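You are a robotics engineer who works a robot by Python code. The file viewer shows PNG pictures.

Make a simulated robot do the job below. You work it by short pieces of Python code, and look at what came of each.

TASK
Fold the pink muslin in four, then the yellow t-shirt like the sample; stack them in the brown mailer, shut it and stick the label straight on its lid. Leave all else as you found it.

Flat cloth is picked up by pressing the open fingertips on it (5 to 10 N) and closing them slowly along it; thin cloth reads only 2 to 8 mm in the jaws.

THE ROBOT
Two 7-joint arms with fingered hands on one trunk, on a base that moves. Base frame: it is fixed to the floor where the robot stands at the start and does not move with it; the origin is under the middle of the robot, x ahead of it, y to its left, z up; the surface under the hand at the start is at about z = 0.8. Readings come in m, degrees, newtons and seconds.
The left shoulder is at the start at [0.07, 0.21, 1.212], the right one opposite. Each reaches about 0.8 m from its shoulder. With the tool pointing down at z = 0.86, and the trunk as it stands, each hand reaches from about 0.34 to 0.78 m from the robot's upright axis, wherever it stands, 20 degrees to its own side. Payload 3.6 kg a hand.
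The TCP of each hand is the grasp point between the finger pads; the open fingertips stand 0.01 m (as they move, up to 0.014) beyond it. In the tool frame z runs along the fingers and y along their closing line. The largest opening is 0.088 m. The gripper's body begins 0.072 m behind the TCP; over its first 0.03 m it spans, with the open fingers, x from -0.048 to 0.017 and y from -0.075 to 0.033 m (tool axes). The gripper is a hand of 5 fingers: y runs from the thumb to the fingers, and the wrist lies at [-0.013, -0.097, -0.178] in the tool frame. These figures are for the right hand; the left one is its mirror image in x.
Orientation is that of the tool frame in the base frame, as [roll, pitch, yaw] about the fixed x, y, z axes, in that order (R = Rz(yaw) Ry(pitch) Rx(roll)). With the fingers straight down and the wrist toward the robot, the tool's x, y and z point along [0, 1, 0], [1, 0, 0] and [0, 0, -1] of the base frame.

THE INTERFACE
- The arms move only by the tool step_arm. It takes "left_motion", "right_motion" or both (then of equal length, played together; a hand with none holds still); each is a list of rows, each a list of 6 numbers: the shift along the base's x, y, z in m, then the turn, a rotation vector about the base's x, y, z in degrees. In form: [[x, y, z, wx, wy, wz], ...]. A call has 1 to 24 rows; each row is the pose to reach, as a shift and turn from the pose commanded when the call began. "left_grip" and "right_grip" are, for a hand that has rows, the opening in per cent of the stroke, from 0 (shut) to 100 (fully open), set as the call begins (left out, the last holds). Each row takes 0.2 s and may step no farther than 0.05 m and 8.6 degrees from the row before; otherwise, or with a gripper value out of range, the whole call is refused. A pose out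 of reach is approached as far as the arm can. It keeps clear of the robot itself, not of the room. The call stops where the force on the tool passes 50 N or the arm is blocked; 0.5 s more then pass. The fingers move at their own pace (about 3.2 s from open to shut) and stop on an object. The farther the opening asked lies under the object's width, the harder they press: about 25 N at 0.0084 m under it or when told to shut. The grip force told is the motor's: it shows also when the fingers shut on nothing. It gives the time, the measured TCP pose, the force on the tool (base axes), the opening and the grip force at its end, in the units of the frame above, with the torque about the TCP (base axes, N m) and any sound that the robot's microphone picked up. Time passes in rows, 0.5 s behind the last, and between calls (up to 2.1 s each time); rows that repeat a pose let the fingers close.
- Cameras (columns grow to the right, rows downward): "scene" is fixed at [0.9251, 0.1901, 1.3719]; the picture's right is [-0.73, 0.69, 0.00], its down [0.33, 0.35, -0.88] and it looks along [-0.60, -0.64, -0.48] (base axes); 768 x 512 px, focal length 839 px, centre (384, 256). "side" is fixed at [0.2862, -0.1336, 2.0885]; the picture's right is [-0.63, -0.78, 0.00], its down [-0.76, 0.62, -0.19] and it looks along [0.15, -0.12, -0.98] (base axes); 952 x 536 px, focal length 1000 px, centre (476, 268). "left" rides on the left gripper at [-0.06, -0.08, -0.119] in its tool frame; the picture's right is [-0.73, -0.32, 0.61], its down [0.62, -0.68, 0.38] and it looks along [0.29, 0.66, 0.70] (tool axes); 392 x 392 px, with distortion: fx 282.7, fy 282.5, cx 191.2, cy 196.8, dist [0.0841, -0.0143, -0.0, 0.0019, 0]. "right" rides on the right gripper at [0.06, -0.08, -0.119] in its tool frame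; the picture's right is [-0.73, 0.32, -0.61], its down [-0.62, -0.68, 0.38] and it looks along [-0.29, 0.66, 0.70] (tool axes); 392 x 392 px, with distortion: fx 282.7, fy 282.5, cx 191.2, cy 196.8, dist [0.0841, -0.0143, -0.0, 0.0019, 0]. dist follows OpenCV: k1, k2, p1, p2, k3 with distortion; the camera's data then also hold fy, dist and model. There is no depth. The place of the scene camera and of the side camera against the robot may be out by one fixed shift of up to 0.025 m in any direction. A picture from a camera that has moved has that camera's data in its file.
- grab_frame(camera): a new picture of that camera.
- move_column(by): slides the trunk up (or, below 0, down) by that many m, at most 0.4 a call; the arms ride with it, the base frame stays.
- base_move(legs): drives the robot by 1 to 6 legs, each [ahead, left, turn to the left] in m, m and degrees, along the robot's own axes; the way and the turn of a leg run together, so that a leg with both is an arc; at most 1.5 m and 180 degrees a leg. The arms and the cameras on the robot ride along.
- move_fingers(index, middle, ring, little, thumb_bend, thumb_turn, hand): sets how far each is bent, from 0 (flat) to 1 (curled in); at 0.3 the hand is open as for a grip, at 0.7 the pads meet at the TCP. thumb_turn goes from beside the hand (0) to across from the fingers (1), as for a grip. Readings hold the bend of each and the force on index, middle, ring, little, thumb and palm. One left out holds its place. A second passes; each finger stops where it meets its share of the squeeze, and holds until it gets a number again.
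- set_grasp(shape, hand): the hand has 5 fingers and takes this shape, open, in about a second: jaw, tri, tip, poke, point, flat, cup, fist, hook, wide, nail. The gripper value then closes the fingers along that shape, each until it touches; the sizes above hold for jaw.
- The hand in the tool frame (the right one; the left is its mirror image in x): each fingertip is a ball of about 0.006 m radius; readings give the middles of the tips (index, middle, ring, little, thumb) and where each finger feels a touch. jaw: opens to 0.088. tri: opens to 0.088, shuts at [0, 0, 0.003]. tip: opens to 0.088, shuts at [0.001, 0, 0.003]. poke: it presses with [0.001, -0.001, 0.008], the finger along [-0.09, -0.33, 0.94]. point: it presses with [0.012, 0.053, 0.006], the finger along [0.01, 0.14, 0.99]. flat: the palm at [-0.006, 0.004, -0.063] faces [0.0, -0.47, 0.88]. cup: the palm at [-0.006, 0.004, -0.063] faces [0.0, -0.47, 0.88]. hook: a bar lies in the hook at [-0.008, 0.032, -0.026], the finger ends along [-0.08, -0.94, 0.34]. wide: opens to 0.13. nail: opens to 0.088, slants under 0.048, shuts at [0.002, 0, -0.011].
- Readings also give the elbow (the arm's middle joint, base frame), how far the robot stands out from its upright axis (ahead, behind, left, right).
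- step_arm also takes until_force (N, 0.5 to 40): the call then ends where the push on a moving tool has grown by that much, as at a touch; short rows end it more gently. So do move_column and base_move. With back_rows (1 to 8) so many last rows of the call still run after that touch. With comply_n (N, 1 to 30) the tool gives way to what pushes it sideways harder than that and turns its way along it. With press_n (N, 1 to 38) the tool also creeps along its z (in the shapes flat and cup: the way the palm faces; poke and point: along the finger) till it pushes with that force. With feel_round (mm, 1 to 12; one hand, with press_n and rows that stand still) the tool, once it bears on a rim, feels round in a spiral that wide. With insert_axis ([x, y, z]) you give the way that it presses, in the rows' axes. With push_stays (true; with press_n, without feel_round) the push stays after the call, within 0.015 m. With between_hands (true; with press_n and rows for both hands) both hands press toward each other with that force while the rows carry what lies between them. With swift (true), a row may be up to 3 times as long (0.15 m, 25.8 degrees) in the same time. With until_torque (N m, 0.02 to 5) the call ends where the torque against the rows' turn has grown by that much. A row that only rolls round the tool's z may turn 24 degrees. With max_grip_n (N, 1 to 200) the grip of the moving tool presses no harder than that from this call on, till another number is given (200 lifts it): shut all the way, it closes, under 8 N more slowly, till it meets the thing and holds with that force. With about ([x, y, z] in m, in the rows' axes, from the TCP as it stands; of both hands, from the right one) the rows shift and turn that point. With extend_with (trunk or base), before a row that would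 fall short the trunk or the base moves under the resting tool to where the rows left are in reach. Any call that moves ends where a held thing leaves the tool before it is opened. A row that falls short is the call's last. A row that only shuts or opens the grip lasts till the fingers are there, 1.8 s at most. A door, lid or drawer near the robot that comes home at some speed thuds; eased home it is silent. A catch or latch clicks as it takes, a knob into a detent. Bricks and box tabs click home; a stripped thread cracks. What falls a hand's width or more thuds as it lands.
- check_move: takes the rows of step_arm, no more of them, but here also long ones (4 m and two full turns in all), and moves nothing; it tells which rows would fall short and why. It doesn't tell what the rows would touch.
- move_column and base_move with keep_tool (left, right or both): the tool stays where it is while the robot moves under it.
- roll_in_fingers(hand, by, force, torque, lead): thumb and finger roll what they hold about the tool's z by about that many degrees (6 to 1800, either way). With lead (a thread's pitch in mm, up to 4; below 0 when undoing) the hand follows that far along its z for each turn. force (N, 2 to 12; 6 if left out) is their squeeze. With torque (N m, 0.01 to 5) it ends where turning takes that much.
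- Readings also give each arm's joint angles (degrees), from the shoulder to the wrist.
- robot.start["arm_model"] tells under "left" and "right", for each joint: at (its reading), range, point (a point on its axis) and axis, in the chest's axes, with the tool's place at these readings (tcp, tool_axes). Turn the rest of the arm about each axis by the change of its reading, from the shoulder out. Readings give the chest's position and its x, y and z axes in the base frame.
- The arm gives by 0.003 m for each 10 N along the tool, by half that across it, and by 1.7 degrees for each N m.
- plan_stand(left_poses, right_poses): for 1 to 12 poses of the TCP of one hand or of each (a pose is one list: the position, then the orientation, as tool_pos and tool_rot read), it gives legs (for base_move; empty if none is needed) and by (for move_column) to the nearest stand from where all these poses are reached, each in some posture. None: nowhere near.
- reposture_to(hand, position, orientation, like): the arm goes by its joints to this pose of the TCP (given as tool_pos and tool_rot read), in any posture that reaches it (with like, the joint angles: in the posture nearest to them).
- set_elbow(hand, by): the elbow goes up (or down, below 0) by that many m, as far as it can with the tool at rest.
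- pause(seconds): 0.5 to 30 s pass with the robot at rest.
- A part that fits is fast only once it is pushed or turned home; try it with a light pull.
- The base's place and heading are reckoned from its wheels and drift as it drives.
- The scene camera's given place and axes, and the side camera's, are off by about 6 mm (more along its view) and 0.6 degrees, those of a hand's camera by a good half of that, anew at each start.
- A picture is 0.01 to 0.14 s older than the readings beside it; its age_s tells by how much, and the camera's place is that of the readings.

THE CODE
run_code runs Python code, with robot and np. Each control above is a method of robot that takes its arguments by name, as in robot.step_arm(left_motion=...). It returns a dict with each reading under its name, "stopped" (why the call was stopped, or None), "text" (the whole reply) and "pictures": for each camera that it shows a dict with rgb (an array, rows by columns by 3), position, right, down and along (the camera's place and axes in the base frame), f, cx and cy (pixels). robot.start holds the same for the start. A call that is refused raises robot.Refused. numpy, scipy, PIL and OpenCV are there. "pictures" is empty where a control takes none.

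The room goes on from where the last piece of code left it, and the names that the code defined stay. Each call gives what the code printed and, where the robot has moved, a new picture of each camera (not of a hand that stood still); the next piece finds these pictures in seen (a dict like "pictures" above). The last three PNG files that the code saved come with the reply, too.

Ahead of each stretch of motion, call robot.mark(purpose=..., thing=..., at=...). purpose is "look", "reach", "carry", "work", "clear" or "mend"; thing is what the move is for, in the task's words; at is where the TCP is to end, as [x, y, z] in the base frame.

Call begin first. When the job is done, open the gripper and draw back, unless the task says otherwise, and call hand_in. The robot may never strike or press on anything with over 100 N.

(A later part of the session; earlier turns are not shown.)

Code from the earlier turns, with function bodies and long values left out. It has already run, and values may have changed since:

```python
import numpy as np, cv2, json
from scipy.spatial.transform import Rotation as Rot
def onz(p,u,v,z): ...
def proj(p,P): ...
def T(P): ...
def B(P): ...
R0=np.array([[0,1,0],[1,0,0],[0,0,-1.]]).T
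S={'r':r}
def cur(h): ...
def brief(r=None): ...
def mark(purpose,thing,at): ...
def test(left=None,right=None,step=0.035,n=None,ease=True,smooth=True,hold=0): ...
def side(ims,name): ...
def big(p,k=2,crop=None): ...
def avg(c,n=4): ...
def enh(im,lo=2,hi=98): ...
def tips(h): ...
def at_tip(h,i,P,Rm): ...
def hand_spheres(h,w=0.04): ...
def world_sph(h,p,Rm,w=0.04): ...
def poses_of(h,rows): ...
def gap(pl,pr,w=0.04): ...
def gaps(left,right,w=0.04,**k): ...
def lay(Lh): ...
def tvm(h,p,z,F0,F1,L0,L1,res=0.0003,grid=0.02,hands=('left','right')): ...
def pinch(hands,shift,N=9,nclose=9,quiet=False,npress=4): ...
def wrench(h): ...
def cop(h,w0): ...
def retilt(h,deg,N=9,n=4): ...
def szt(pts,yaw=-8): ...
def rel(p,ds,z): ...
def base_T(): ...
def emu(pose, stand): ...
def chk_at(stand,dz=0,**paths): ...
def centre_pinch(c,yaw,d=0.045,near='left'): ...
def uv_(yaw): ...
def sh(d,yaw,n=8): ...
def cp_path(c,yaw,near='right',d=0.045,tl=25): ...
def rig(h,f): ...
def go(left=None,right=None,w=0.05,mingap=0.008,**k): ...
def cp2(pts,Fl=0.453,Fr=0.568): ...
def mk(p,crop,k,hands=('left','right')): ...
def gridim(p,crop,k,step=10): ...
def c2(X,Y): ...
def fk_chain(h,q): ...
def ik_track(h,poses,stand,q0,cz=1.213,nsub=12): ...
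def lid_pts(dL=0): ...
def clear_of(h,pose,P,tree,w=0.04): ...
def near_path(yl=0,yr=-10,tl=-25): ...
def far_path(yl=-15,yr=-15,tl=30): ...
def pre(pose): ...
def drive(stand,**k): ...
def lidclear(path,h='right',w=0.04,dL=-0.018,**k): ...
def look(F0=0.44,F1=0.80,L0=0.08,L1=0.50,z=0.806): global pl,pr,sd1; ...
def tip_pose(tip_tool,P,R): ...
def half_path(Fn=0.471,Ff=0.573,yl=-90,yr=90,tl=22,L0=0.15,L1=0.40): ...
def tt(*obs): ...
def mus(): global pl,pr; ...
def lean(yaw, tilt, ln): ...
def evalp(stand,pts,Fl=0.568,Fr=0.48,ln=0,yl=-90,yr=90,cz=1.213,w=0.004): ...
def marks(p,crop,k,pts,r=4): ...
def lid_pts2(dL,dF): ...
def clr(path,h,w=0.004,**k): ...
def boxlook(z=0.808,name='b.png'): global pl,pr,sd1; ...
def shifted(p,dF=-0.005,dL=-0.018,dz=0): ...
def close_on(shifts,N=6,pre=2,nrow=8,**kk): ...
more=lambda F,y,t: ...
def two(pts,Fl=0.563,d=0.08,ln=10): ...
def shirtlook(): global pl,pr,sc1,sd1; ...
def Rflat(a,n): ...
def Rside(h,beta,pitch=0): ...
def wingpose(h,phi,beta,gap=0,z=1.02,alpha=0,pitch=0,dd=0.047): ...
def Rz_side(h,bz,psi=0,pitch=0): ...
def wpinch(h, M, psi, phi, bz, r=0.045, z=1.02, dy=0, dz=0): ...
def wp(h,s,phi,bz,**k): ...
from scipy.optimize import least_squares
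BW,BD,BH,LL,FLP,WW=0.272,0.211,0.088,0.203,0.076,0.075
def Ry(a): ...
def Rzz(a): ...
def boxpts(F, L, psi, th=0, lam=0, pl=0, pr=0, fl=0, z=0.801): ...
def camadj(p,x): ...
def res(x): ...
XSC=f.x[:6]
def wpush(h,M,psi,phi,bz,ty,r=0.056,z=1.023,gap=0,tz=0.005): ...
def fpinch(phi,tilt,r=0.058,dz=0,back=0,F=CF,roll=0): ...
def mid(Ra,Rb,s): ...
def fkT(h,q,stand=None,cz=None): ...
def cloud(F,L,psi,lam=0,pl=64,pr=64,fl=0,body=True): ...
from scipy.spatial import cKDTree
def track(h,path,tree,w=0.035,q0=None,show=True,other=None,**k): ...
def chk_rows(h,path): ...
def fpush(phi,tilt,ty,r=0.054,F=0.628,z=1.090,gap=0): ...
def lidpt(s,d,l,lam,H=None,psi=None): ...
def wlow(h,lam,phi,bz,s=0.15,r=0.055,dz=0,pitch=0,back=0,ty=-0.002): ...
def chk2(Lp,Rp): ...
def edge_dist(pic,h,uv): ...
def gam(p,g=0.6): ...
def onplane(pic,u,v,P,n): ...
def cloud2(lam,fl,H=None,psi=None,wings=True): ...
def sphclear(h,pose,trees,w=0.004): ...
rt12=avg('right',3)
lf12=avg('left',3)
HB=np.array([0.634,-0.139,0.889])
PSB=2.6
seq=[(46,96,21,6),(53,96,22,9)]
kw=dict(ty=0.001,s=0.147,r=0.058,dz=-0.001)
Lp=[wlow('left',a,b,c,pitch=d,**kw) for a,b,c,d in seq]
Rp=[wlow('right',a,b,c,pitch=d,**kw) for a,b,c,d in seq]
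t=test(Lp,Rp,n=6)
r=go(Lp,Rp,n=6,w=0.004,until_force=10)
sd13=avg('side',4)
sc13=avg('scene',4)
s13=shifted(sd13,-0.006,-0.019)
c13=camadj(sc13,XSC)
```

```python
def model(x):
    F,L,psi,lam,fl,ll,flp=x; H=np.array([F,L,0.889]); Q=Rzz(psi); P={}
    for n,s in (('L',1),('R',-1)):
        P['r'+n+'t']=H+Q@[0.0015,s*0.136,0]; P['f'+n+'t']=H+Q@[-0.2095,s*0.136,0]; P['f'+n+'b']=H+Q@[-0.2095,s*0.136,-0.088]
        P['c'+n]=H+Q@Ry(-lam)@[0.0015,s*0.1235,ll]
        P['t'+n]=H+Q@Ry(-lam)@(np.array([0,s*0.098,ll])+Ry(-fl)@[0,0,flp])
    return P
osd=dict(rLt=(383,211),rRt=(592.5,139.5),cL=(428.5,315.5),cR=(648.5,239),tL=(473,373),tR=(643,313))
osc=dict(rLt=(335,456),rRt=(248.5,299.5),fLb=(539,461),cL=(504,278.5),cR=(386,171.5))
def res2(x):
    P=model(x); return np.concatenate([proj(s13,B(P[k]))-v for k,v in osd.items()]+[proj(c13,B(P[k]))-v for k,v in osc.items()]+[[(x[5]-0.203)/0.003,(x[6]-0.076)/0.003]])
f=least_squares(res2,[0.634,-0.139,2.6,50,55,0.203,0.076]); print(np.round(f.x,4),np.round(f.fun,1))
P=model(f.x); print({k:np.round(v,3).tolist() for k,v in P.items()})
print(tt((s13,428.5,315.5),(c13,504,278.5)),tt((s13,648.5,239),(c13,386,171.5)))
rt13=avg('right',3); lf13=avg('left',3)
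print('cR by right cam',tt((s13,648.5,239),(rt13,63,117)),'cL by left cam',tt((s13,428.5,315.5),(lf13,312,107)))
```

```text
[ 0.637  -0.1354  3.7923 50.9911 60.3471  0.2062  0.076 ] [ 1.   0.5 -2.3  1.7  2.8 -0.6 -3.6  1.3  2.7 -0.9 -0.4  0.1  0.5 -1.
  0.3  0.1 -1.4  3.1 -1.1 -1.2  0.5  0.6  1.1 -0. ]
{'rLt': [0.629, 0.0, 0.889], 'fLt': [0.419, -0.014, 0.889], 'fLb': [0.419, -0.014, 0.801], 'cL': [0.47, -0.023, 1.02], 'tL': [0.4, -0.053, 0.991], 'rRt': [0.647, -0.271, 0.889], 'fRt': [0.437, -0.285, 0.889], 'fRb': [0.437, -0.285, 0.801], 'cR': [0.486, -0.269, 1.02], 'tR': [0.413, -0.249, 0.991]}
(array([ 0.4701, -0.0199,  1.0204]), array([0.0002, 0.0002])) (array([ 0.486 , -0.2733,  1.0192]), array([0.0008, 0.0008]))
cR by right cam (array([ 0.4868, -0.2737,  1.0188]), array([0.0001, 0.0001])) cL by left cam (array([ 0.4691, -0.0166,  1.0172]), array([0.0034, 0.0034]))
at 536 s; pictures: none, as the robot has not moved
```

```python
HB=np.array([0.637,-0.136,0.889]); PSB=3.8; LLO=0.2058; RHO=0.0062
def corner(lam,phi,a,r,l=0.0,roll=8,up=0,gf=0,gt=0):
    Q=Rzz(PSB); Ql=Q@Ry(-lam); K=HB+Ql@[0.0015,l,LLO]
    fc=K+Ql@[RHO+gf,0,-a]; th=K+Ql@Ry(-phi)@[RHO+gt,0,r]
    d=Q.T@(fc-th); tilt=np.degrees(np.arctan2(d[2],d[0])); w=np.linalg.norm(d)-0.012
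    R=Q@Ry(-tilt)@Rot.from_euler('x',roll,degrees=True).as_matrix()@R0
    p=(fc+th)/2-R@[0,0,0.003]+[0,0,up]
    return (p,R),w,tilt
for args in ((51,60,0.047,0.056),(55,83,0.0455,0.0545),(62,106,0.044,0.053),(72.5,106,0.044,0.053)):
    c=corner(*args); print(args,np.round(c[0][0],3),round(c[1],4),round(c[2],1))
p0,Ra=cur('right'); HOV=corner(51,60,0.047,0.056,up=0.025,gt=0.004)[0]
OUT=[(p0+Ra@[0,0.002,-0.004],Ra),(p0+Ra@[0,0.012,-0.045]+[0,0,0.004],Ra),(np.array([0.445,-0.345,1.00]),mid(Ra,HOV[1],0.25)),(np.array([0.465,-0.30,1.075]),mid(Ra,HOV[1],0.65)),(np.array([0.473,-0.20,1.06]),mid(Ra,HOV[1],0.95)),HOV]
tr_=cloud2(51,60)
try:
    t=test(None,OUT,step=0.045); print(t[1:],len(t[0]['right_motion']))
    for i,p in enumerate(poses_of('right',t[0]['right_motion'])):
        w=min(0.088,0.0275*0.2*(i+1)); print(np.round(p[0],3),sphclear('right',p,tr_,w),gap(cur('left'),p,w)[0])
except Exception as e: print(e)
print(chk_rows('right',OUT+[corner(*a)[0] for a in ((51,60,0.047,0.056),(55,83,0.0455,0.0545),(62,106,0.044,0.053),(72.5,106,0.044,0.053))]))
```

```text
(51, 60, 0.047, 0.056) [ 0.472 -0.147  1.003] 0.0835 -6.3
(55, 83, 0.0455, 0.0545) [ 0.469 -0.148  0.983] 0.0713 10.6
(62, 106, 0.044, 0.053) [ 0.467 -0.148  0.957] 0.0567 31.0
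(72.5, 106, 0.044, 0.053) [ 0.458 -0.148  0.924] 0.0567 41.5
(False, ['right hand would fall short: row 7, 8, 9, 10, 11, 12 (row 7: joint 4 at its end (1 is at the shoulder); short by 0.008 m and 3.0 degrees; another posture of the arm reaches the last pose; with extend_with the robot looks for a place from which the rows are in reach)']) 19
[ 0.475 -0.273  0.933] [(0.002, 28), (0.06, 16), (0.029, 29)] 0.082
[ 0.454 -0.287  0.938] [(0.015, 28), (0.072, 16), (0.033, 30)] 0.097
[ 0.448 -0.302  0.947] [(0.036, 28), (0.076, 16), (0.032, 30)] 0.12
[ 0.446 -0.321  0.962] [(0.065, 28), (0.075, 32), (0.035, 31)] 0.155
[ 0.445 -0.337  0.98 ] [(0.089, 32), (0.075, 32), (0.045, 32)] 0.19
[ 0.445 -0.345  0.997] [(0.106, 32), (0.076, 32), (0.049, 32)] 0.217
[ 0.446 -0.344  1.013] [(0.12, 32), (0.075, 32), (0.049, 32)] 0.236
[ 0.449 -0.339  1.031] [(0.135, 32), (0.073, 32), (0.051, 32)] 0.238
[ 0.453 -0.331  1.048] [(0.15, 32), (0.073, 32), (0.056, 32)] 0.233
[ 0.458 -0.321  1.063] [(0.162, 32), (0.074, 32), (0.061, 32)] 0.227
[ 0.462 -0.31   1.072] [(0.171, 32), (0.072, 16), (0.065, 32)] 0.22
[ 0.465 -0.298  1.075] [(0.174, 32), (0.066, 20), (0.066, 32)] 0.211
[ 0.468 -0.281  1.074] [(0.172, 24), (0.056, 20), (0.057, 20)] 0.198
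[ 0.47  -0.258  1.071] [(0.167, 24), (0.048, 24), (0.048, 20)] 0.18
[ 0.472 -0.231  1.066] [(0.163, 24), (0.045, 24), (0.045, 24)] 0.159
[ 0.473 -0.204  1.061] [(0.161, 24), (0.044, 24), (0.045, 24)] 0.138
[ 0.473 -0.18   1.051] [(0.159, 32), (0.037, 20), (0.04, 20)] 0.118
[ 0.472 -0.16   1.038] [(0.147, 32), (0.027, 20), (0.035, 20)] 0.1
[ 0.471 -0.147  1.03 ] [(0.139, 32), (0.02, 20), (0.031, 32)] 0.09
['right hand would fall short: row 4, 10 (row 4: joint 4 at its end (1 is at the shoulder); short by 0.078 m and 36.0 degrees; another posture of the arm reaches the last pose; with extend_with the robot looks for a place from which the rows are in reach)']
at 536 s; pictures: scene, side
```

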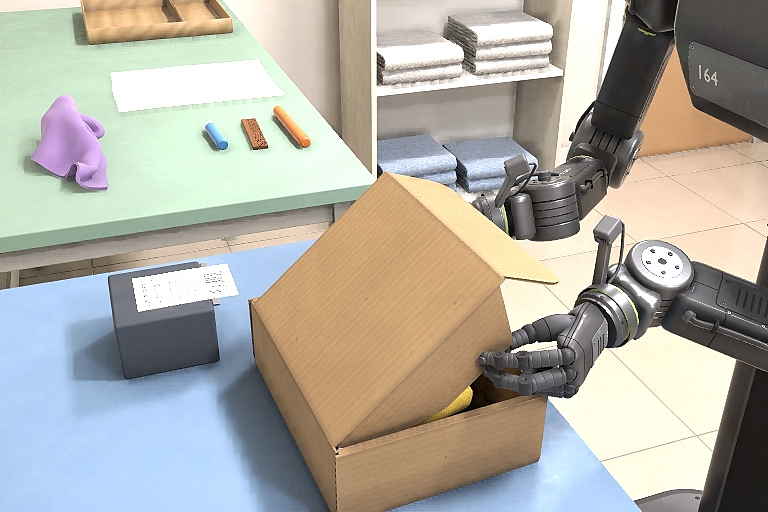

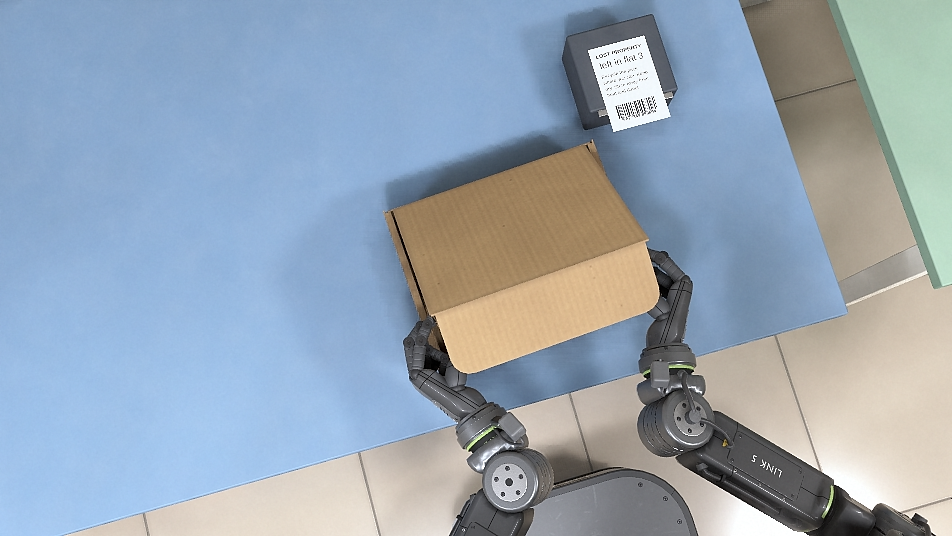

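```python
pl,Rl=cur('left')
LOUT=[(pl+Rl@[0,0.002,-0.004],Rl),(pl+Rl@[0,0.012,-0.045]+[0,0,0.004],Rl),(np.array([0.45,0.10,0.96]),Rzz(PSB)@Ry(15)@Rz_side('left',45))]
for roll in (8,16,24):
    HOV=corner(51,60,0.047,0.056,up=0.025,gt=0.004,roll=roll)[0]
    Rm=Rzz(PSB)@Ry(20)@Rz_side('right',45)
    OUT=[(p0+Ra@[0,0.002,-0.004],Ra),(p0+Ra@[0,0.012,-0.043]+[0,0,0.004],Ra),(np.array([0.475,-0.36,0.975]),Rm),(np.array([0.51,-0.31,1.06]),mid(Rm,HOV[1],0.55)),(np.array([0.485,-0.20,1.058]),mid(Rm,HOV[1],0.93)),HOV]
    t=test(None,OUT,step=0.045); print(roll,t[1:],len(t[0]['right_motion']))
    print(min(min(x[0] for x in sphclear('right',p,tr_,min(0.088,0.0275*0.2*(i+1)))) for i,p in enumerate(poses_of('right',t[0]['right_motion'])) if i>0))
    TK=[corner(*a,roll=roll)[0] for a in ((51,60,0.047,0.056),(55,83,0.0455,0.0545),(62,106,0.044,0.053),(72.5,106,0.044,0.053))]
    print(chk2([cur('left')]*7+LOUT+[LOUT[-1]]*3,OUT+[TK[0]]*4+TK[1:]))
```

```text
8 (True, ['every row is in reach']) 20
0.015
['right hand would fall short: row 13 (row 13: joint 3, 6 at its end (1 is at the shoulder); short by 0.035 m and 12.0 degrees; another posture of the arm reaches the last pose; with extend_with the robot looks for a place from which the rows are in reach)']
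16 (True, ['every row is in reach']) 19
0.016
['every row is in reach']
24 (True, ['every row is in reach']) 18
0.016
['every row is in reach']
at 536 s; pictures: scene, side
```

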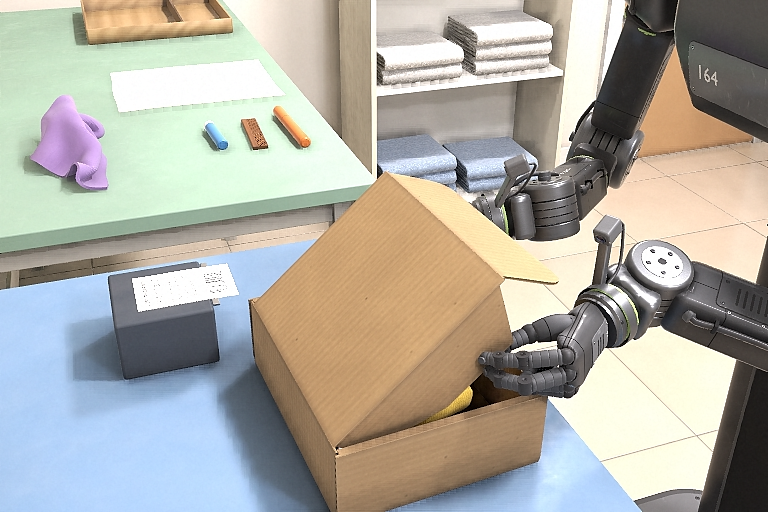

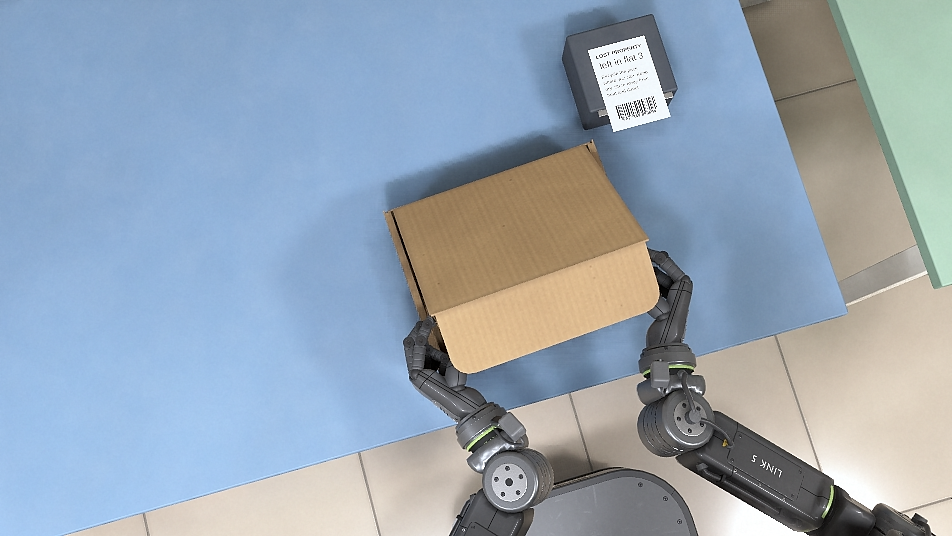

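```python
RO=17
def run_rows(rows,pre=0,**k):
    rows={h:[[0]*6]*pre+v for h,v in rows.items()}
    S['r']=robot.step_arm(**rows,**k); brief(); return S['r']
HOV=corner(51,60,0.047,0.056,up=0.022,gt=0.004,gf=0.003,roll=RO)[0]
Rm=Rzz(PSB)@Ry(20)@Rz_side('right',45)
OUT=[(p0+Ra@[0,0.010,-0.043]+[0,0,0.004],Ra),(np.array([0.475,-0.36,0.975]),Rm),(np.array([0.51,-0.31,1.06]),mid(Rm,HOV[1],0.55)),(np.array([0.485,-0.20,1.058]),mid(Rm,HOV[1],0.93)),HOV]
t=test(None,OUT,step=0.042); print(t[1:],len(t[0]['right_motion'])); assert t[1] and len(t[0]['right_motion'])<=22
mark('reach','brown mailer',HOV[0])
r=run_rows(t[0],pre=2,right_grip=100)
if r['stopped'] is None:
    S['r']=robot.set_grasp(shape='jaw',hand='right'); print(tips('right'))
```

```text
(True, ['every row is in reach']) 20
t 542.8 stopped None base [-0.0007 -0.1424] -0.6313685140804637 chest z 1.2136
left [ 0.4745 -0.0286  0.9294] yaw 91.4 tilt -20.7 roll -80.9 F [4.  1.1 6.1] w 0.0054 g 12.0 ff [9.4, 0.0, 0.1, 0.1, 9.3, 0.2] q [-5.7, 16.9, -39.3, 118.0, 115.3, 64.9, -20.7]
right [ 0.4725 -0.1473  1.0262] yaw 1.6 tilt -7.8 roll 16.4 F [-1.4 -0.6  0.7] w 0.0816 g 0.1 ff [0.0, 0.0, 0.1, 0.0, 0.0, 0.1] q [87.8, 33.1, -89.1, 116.6, 60.1, -72.1, 90.2]
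["right joints allow a turn about the tool's z of: [100.0, -130.0]", 'stops so far: 4, the hardest at 75 N']
[[ 0.5211 -0.1389  1.0196]
 [ 0.5214 -0.1516  1.0147]
 [ 0.5152 -0.1658  1.0132]
 [ 0.5149 -0.183   1.0222]
 [ 0.4233 -0.1501  1.0323]]
at 544 s; pictures: scene, right, side
```

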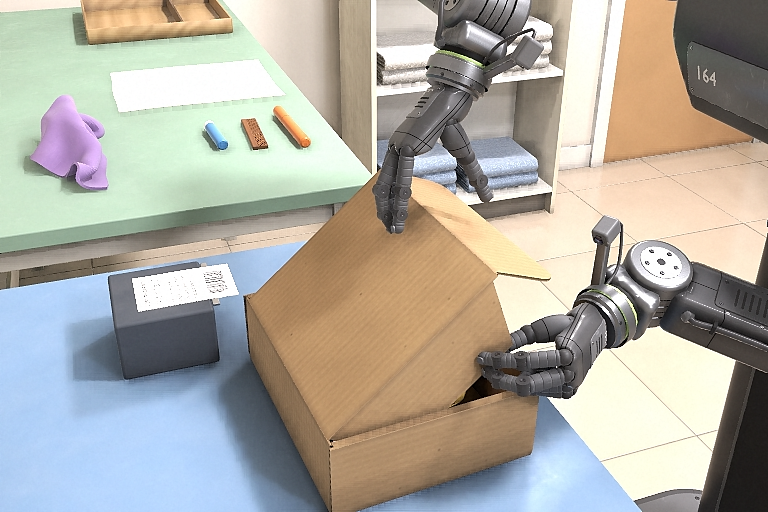

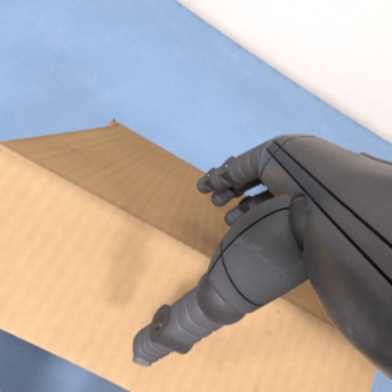

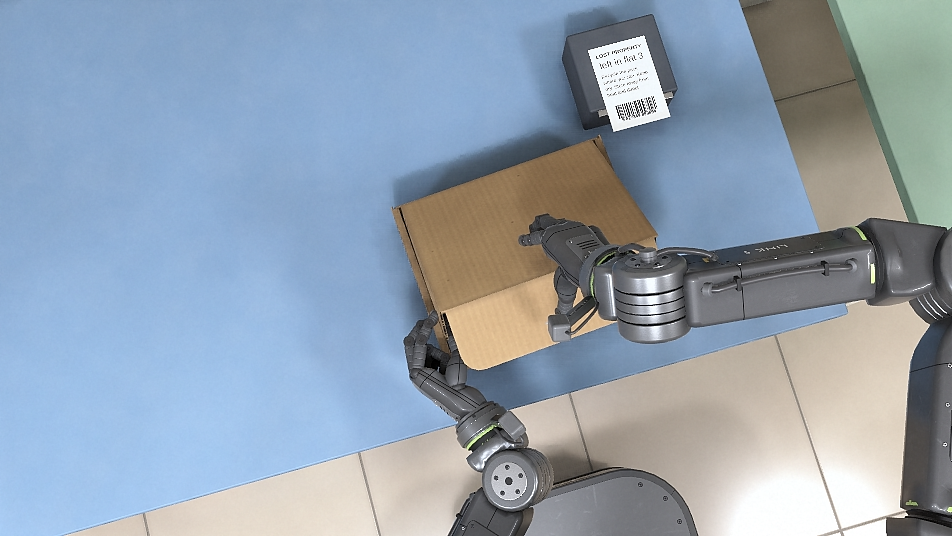

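```python
sd14=avg('side',4); sc14=avg('scene',4); s14=shifted(sd14,-0.006,-0.019); c14=camadj(sc14,XSC); rt14=avg('right',3); lf14=avg('left',3)
side([gridim(sd14,(370,120,690,390),3.5)],'a.png'); side([gridim(sc14,(230,150,600,512),3)],'b.png'); side([big(gam(lf14),2),gridim(rt14,(0,0,392,392),2)],'c.png')
```

```text
at 544 s; pictures: a.png, b.png, c.png
```

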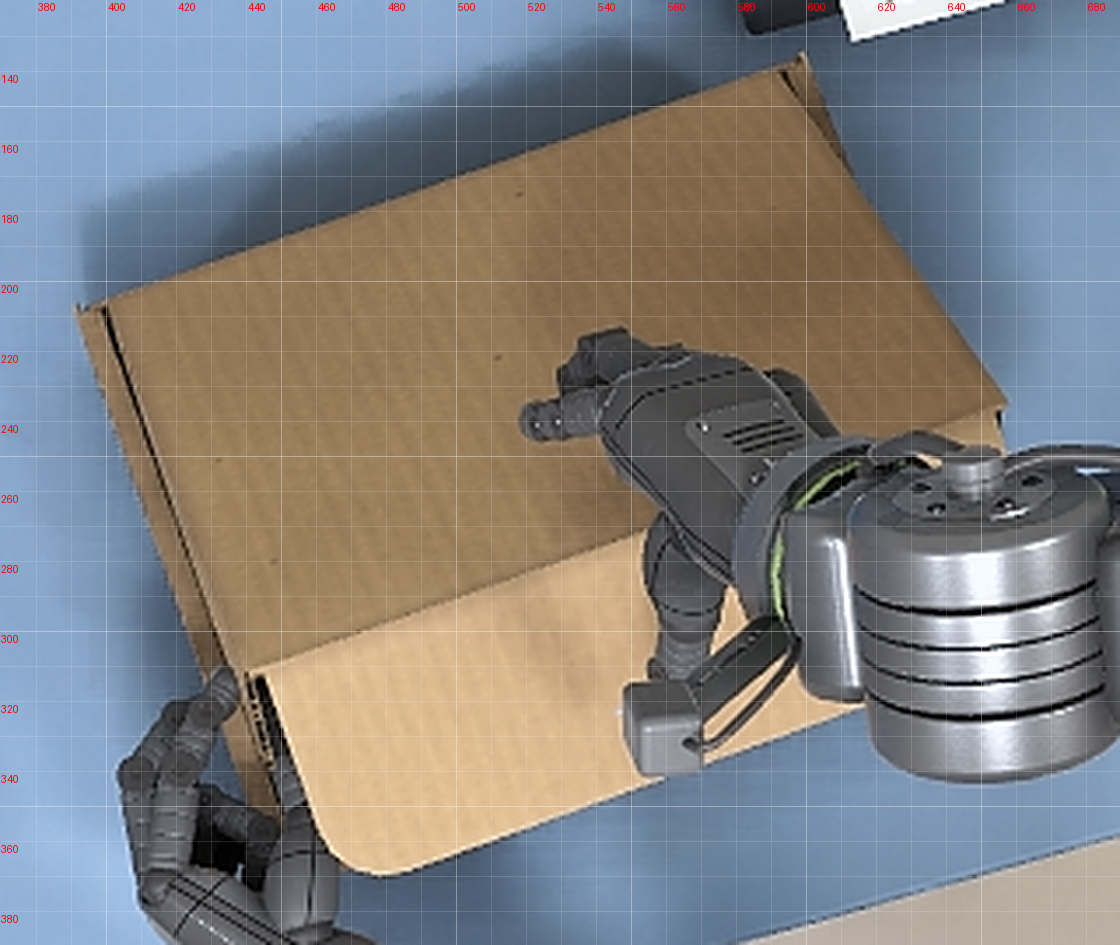

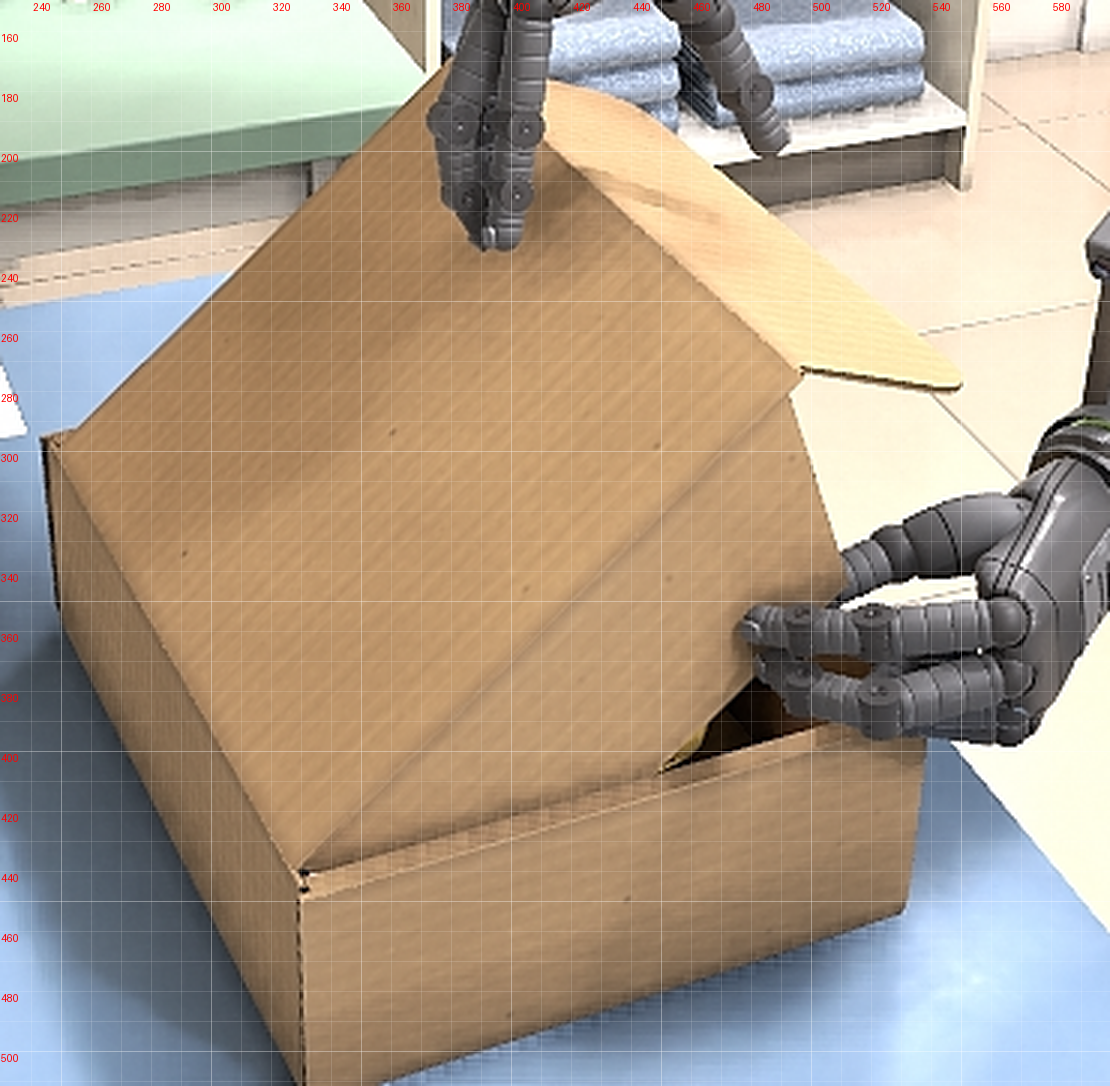

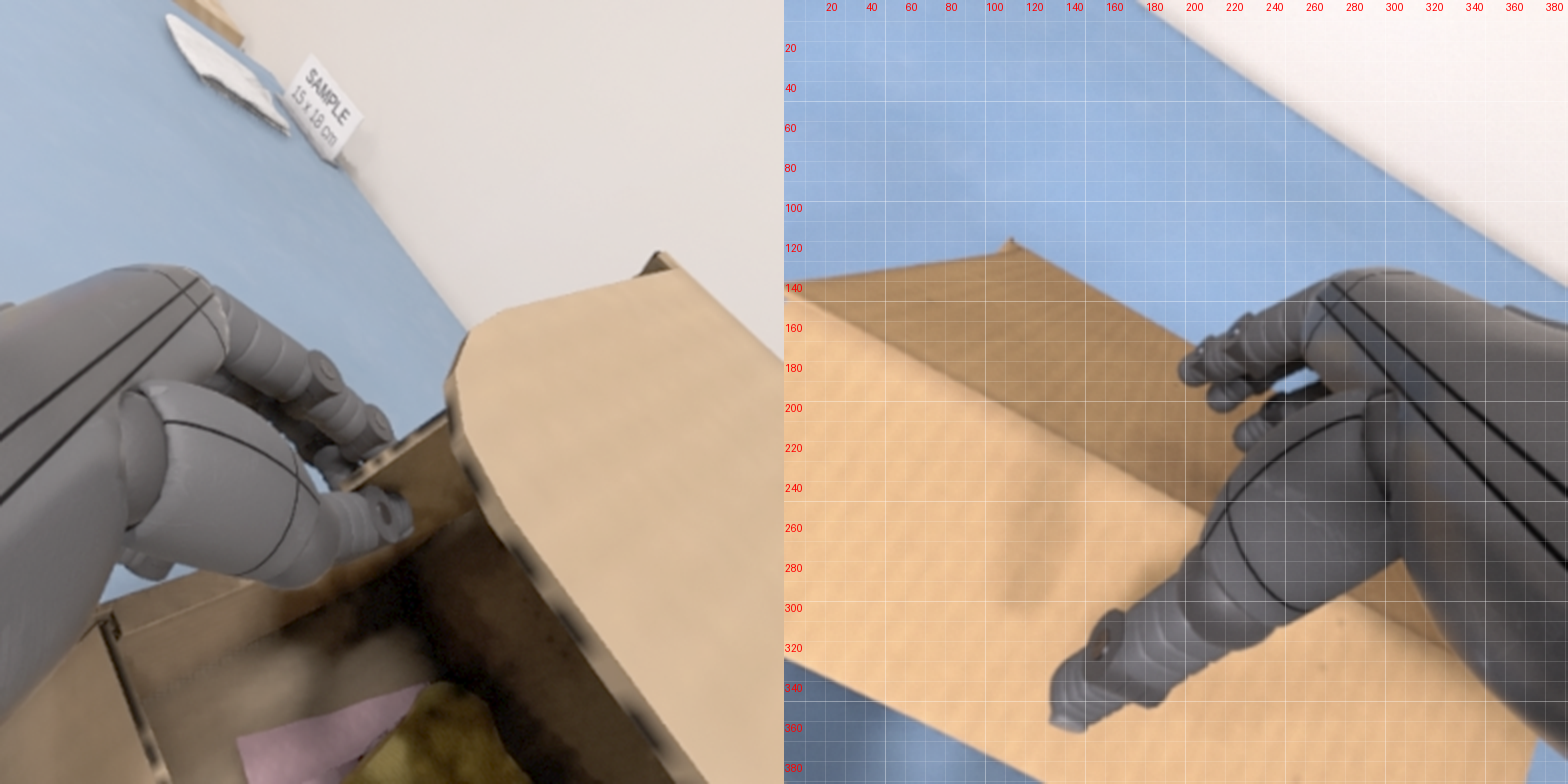

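```python
def fitbox(sv,cv,osd,osc,x0):
    def rs(x):
        P=model(x); return np.concatenate([proj(sv,B(P[k]))-v for k,v in osd.items()]+[proj(cv,B(P[k]))-v for k,v in osc.items()]+[[(x[5]-0.206)/0.002,(x[6]-0.076)/0.002,(x[4]-x0[4])/30]])
    f=least_squares(rs,x0); print(np.round(f.x,4),np.round(f.fun,1)); return f.x
xb=fitbox(s14,c14,dict(rLt=(391,206.5),rRt=(599.5,134.5),cL=(438,312),cR=(657,235),tL=(483,369.5)),dict(rLt=(329.5,448),rRt=(243.5,295),fLb=(531.5,453.5),cL=(497,273)),[0.638,-0.145,3.8,51,60,0.206,0.076])
P=model(xb); print({k:np.round(v,3).tolist() for k,v in P.items()})
print('rear left corner by right cam',tt((s14,391,206.5),(rt14,113.5,118)))
HB=np.array([xb[0],xb[1],0.889]); PSB=xb[2]
for u,v in ((0,146),(100,199),(208,256)):
    print(np.round(T(onz(rt14,u,v,P['cL'][2])),4))
for u,v in ((0,329),(130,391)):
    print(np.round(T(onz(rt14,u,v,P['tL'][2]+0.0015)),4))
```

```text
[ 0.6397 -0.146   4.0196 51.5037 63.0772  0.2068  0.0771] [ 0.8  1.1 -2.   2.1  3.2 -0.4 -3.   1.4  2.4 -1.1  0.  -0.4  0.5  0.4
 -1.5  3.6 -0.9 -0.6  0.4  0.5  0.1]
{'rLt': [0.632, -0.01, 0.889], 'fLt': [0.421, -0.025, 0.889], 'fLb': [0.421, -0.025, 0.801], 'cL': [0.471, -0.034, 1.019], 'tL': [0.402, -0.064, 0.986], 'rRt': [0.651, -0.282, 0.889], 'fRt': [0.44, -0.296, 0.889], 'fRb': [0.44, -0.296, 0.801], 'cR': [0.488, -0.28, 1.019], 'tR': [0.415, -0.26, 0.986]}
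rear left corner by right cam (array([ 0.6337, -0.0103,  0.8895]), array([0.0009, 0.0009]))
[ 0.4723 -0.0348  1.0189]
[ 0.4763 -0.0926  1.0189]
[ 0.482  -0.1622  1.0189]
[ 0.4044 -0.0899  0.9871]
[ 0.4093 -0.162   0.9871]
at 544 s; pictures: none, as the robot has not moved
```

```python
LLO=0.2065
c=corner(52.3,62,0.047,0.056,gf=0.003,roll=RO); print(c[0][0],c[1],c[2])
mark('reach','brown mailer',c[0][0])
r=go(None,[c[0]],n=4,until_force=5,right_grip=int(round(c[1]/0.088*100)))
print(r.get('right_touch')); print(tips('right'))
```

```text
[ 0.4725 -0.1586  0.9999] 0.08448933644409796 -2.4165559771480374
t 546.1 stopped None base [-0.0007 -0.1424] -0.6313685140804637 chest z 1.2134
left [ 0.4744 -0.0286  0.929 ] yaw 91.4 tilt -20.7 roll -80.9 F [3.8 2.1 4.8] w 0.0051 g 12.3 ff [10.3, 0.1, 0.0, 0.0, 9.7, 0.0] q [-5.7, 16.9, -39.4, 118.0, 115.3, 64.9, -20.7]
right [ 0.4727 -0.1579  0.9998] yaw 3.0 tilt -2.6 roll 17.0 F [-1.5 -0.5  2.4] w 0.0842 g 0.2 ff [0.1, 0.0, 0.0, 0.0, 0.9, 0.0] q [88.1, 35.8, -96.1, 120.4, 50.1, -66.7, 95.7]
["right joints allow a turn about the tool's z of: [120.0, -50.0]", 'stops so far: 4, the hardest at 75 N']
[None, None, None, None, [-0.0022, -0.0476, 0.0057]]
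[[ 0.5197 -0.149   0.9962]
 [ 0.5215 -0.1616  0.9921]
 [ 0.5228 -0.1762  0.9914]
 [ 0.523  -0.1944  1.0022]
 [ 0.4232 -0.1605  1.0011]]
at 546 s; pictures: scene, right, side
```

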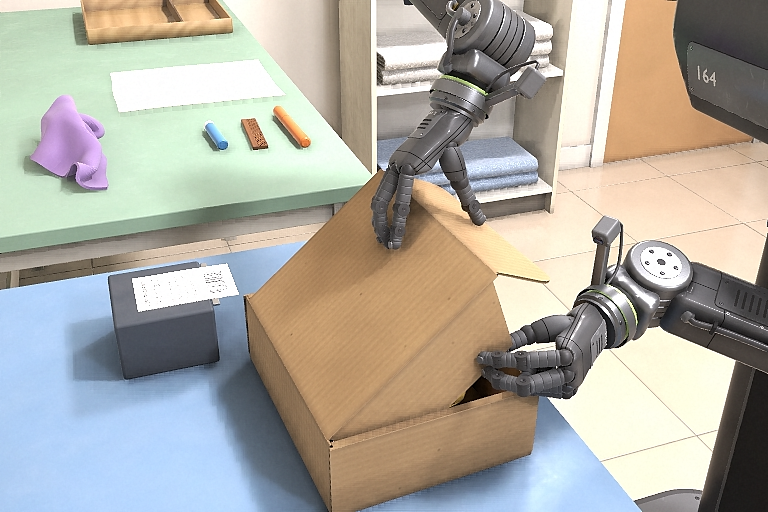

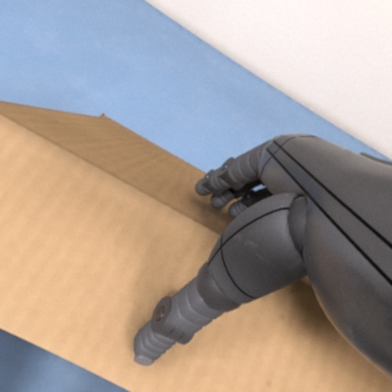

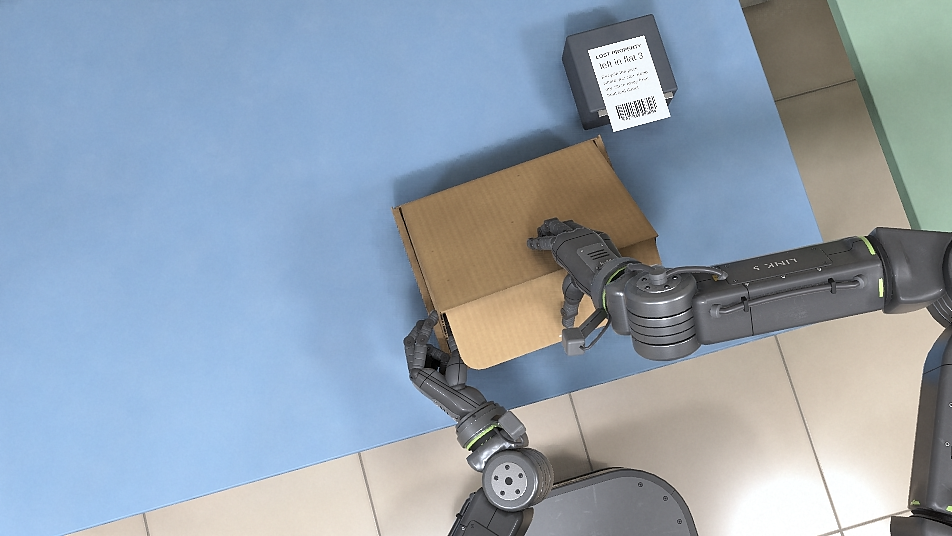

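```python
pl,Rl=cur('left'); tr_=cloud2(51.5,64)
LOUT=[(pl+Rl@[0,0.008,-0.040]+[0,0,0.005],Rl),(np.array([0.455,0.085,0.955]),Rzz(PSB)@Ry(15)@Rz_side('left',45))]
t=test(LOUT,None,step=0.03); print(t[1:],len(t[0]['left_motion'])); assert t[1]
for i,p in enumerate(poses_of('left',t[0]['left_motion'])): print(np.round(p[0],3),sphclear('left',p,tr_,0.026))
mark('clear','brown mailer',LOUT[-1][0])
r=run_rows(t[0],pre=2,left_grip=30)
print(r.get('right_touch'))
```

```text
(True, ['every row is in reach']) 7
[ 0.458 -0.022  0.933] [(0.017, 28), (0.063, 16), (0.026, 29)]
[ 0.44  -0.008  0.94 ] [(0.034, 28), (0.075, 32), (0.029, 30)]
[0.44  0.01  0.944] [(0.052, 32), (0.075, 32), (0.04, 30)]
[0.441 0.029 0.949] [(0.064, 32), (0.08, 32), (0.056, 31)]
[0.444 0.051 0.952] [(0.08, 32), (0.089, 32), (0.076, 31)]
[0.451 0.073 0.955] [(0.098, 32), (0.103, 32), (0.097, 32)]
[0.455 0.085 0.955] [(0.108, 32), (0.111, 32), (0.109, 32)]
t 549.2 stopped None base [-0.0007 -0.1424] -0.6313685140804637 chest z 1.2134
left [0.4553 0.0852 0.955 ] yaw 93.6 tilt -45.0 roll -74.6 F [3.2 0.8 3.5] w 0.0269 g 0.0 ff [0.0, 0.0, 0.0, 0.0, 0.0, 0.0] q [-18.8, 56.7, -18.7, 131.8, 149.1, 40.2, -9.7]
right [ 0.4731 -0.157   0.9993] yaw 3.0 tilt -2.6 roll 17.0 F [-1.5 -0.6  2.6] w 0.0842 g 0.1 ff [0.0, 0.1, 0.2, 0.1, 0.8, 0.0] q [88.0, 35.8, -96.2, 120.4, 50.1, -66.6, 95.7]
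["left joints allow a turn about the tool's z of: [30.0, -10.0]", 'stops so far: 4, the hardest at 75 N']
[None, None, None, None, [-0.0018, -0.0462, 0.0071]]
at 549 s; pictures: scene, left, side
```

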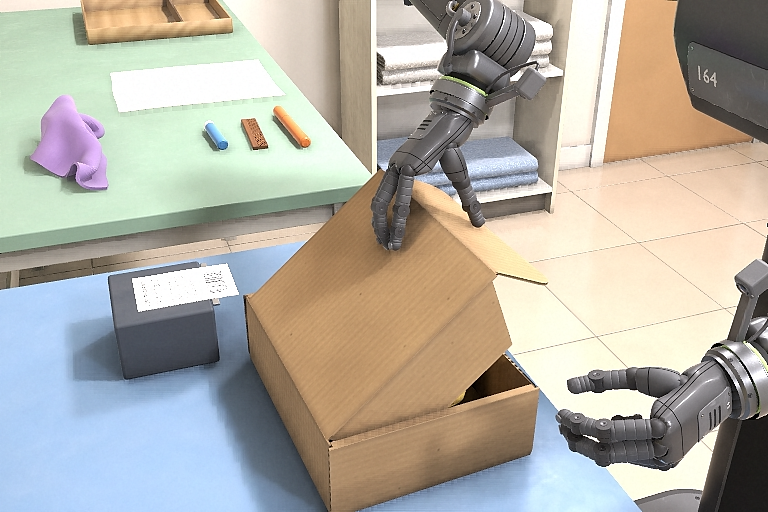

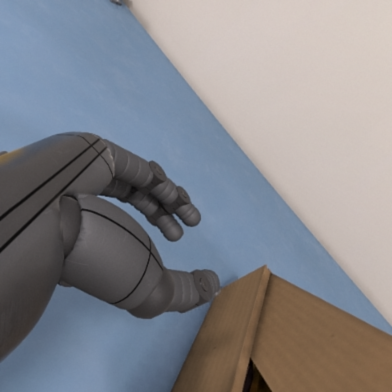

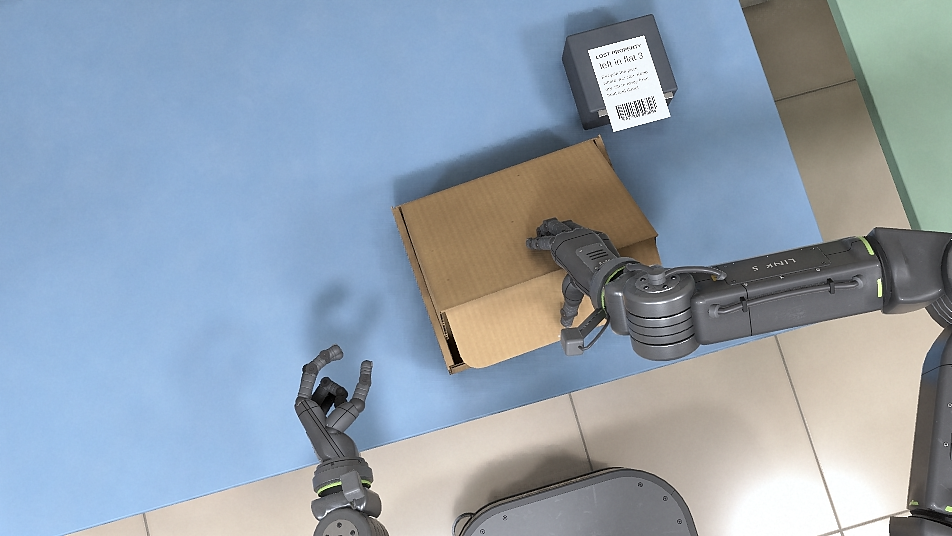

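```python
c=corner(60,66,0.047,0.056,gf=0.002,roll=RO); print(c[0][0],c[1],c[2])
mark('work','brown mailer',c[0][0])
r=go(None,[c[0]],n=5,until_force=8,ease=False)
print(r.get('right_touch')); print(tips('right'))
```

```text
[ 0.4597 -0.1595  0.9742] 0.0824552759156212 6.994056399141406
t 551.8 stopped None base [-0.0007 -0.1424] -0.6313685140804637 chest z 1.2134
left [0.4552 0.0853 0.9549] yaw 93.1 tilt -44.5 roll -74.6 F [3.  0.4 3.4] w 0.0269 g 0.1 ff [0.0, 0.0, 0.0, 0.0, 0.0, 0.0] q [-18.7, 56.6, -18.8, 131.8, 149.1, 40.4, -9.9]
right [ 0.4592 -0.1603  0.9745] yaw 6.7 tilt 7.5 roll 17.0 F [-1.3  1.2  2.9] w 0.0787 g 0.1 ff [0.0, 0.6, 0.8, 0.1, 1.0, 0.0] q [81.9, 37.9, -99.4, 127.4, 29.5, -68.3, 103.2]
["right joints allow a turn about the tool's z of: [130.0, -360.0]", 'stops so far: 4, the hardest at 75 N']
[None, [-0.01, 0.0456, 0.0069], [-0.0231, 0.0457, 0.0025], None, [-0.0019, -0.0462, 0.0057]]
[[ 0.506  -0.1508  0.9789]
 [ 0.5087 -0.1633  0.9751]
 [ 0.5102 -0.178   0.9743]
 [ 0.5089 -0.1963  0.9848]
 [ 0.4115 -0.1635  0.9667]]
at 552 s; pictures: scene, right, side
```

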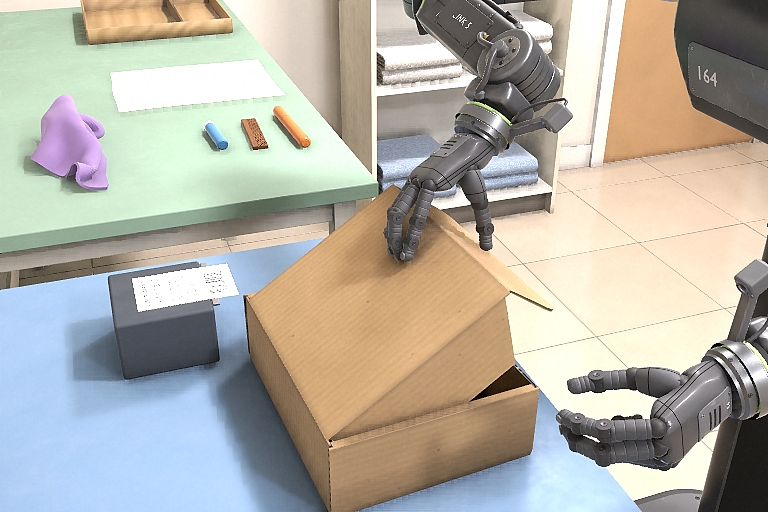

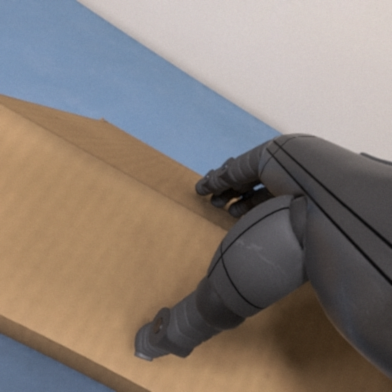

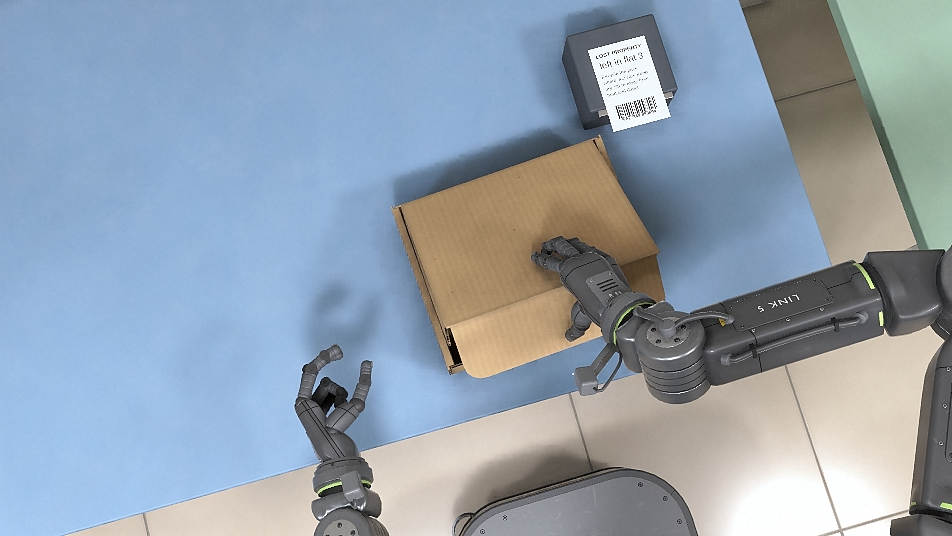

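```python
c1=corner(61.3,87,0.0455,0.0545,gf=0.002,roll=RO); c2_=corner(62.5,107,0.044,0.053,gf=0.002,roll=RO); print(c1[0][0],c1[1:],c2_[0][0],c2_[1:])
G=int(round((c2_[1]-0.001-0.0015)/0.088*100)); print(G)
t=test(None,[c1[0],c2_[0]],n=5,ease=False); print(t[1:]); assert t[1]
mark('work','brown mailer',c2_[0][0])
r=go(None,[c1[0],c2_[0]],n=5,ease=False,right_grip=G)
print(r.get('right_touch')); print(tips('right'))
sd15=avg('side',4); sc15=avg('scene',4); s15=shifted(sd15,-0.006,-0.019); c15=camadj(sc15,XSC); rt15=avg('right',3)
side([gridim(sc15,(430,220,580,470),5),gridim(rt15,(0,0,392,392),3)],'b.png')
```

```text
[ 0.4638 -0.1592  0.9633] (np.float64(0.07080350546099037), np.float64(20.098145596473696)) [ 0.4697 -0.1588  0.9561] (np.float64(0.057783713664764744), np.float64(32.93371338470224))
63
(True, ['every row is in reach'])
t 553.5 stopped None base [-0.0007 -0.1424] -0.6313685140804637 chest z 1.2138
left [0.4552 0.085  0.9549] yaw 93.1 tilt -44.5 roll -74.6 F [2.8 0.5 3.4] w 0.0269 g 0.0 ff [0.1, 0.0, 0.1, 0.0, 0.1, 0.0] q [-18.7, 56.6, -18.8, 131.7, 149.1, 40.3, -9.9]
right [ 0.4692 -0.1593  0.9566] yaw 13.4 tilt 33.9 roll 14.2 F [-1.3  0.3  3.6] w 0.0656 g 5.3 ff [1.3, 0.0, 0.0, 0.1, 1.7, 0.1] q [70.3, 37.0, -106.7, 128.2, -14.4, -75.2, 112.4]
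["right joints allow a turn about the tool's z of: [10.0, -320.0]", 'stops so far: 4, the hardest at 75 N']
[[0.0051, 0.0344, 0.0058], None, None, None, [-0.0004, -0.0295, 0.0086]]
[[ 0.5019 -0.1512  0.9745]
 [ 0.5095 -0.1638  0.975 ]
 [ 0.5149 -0.1781  0.9764]
 [ 0.5044 -0.1947  0.9783]
 [ 0.4437 -0.1586  0.9368]]
at 554 s; pictures: scene, right, side, b.png
```

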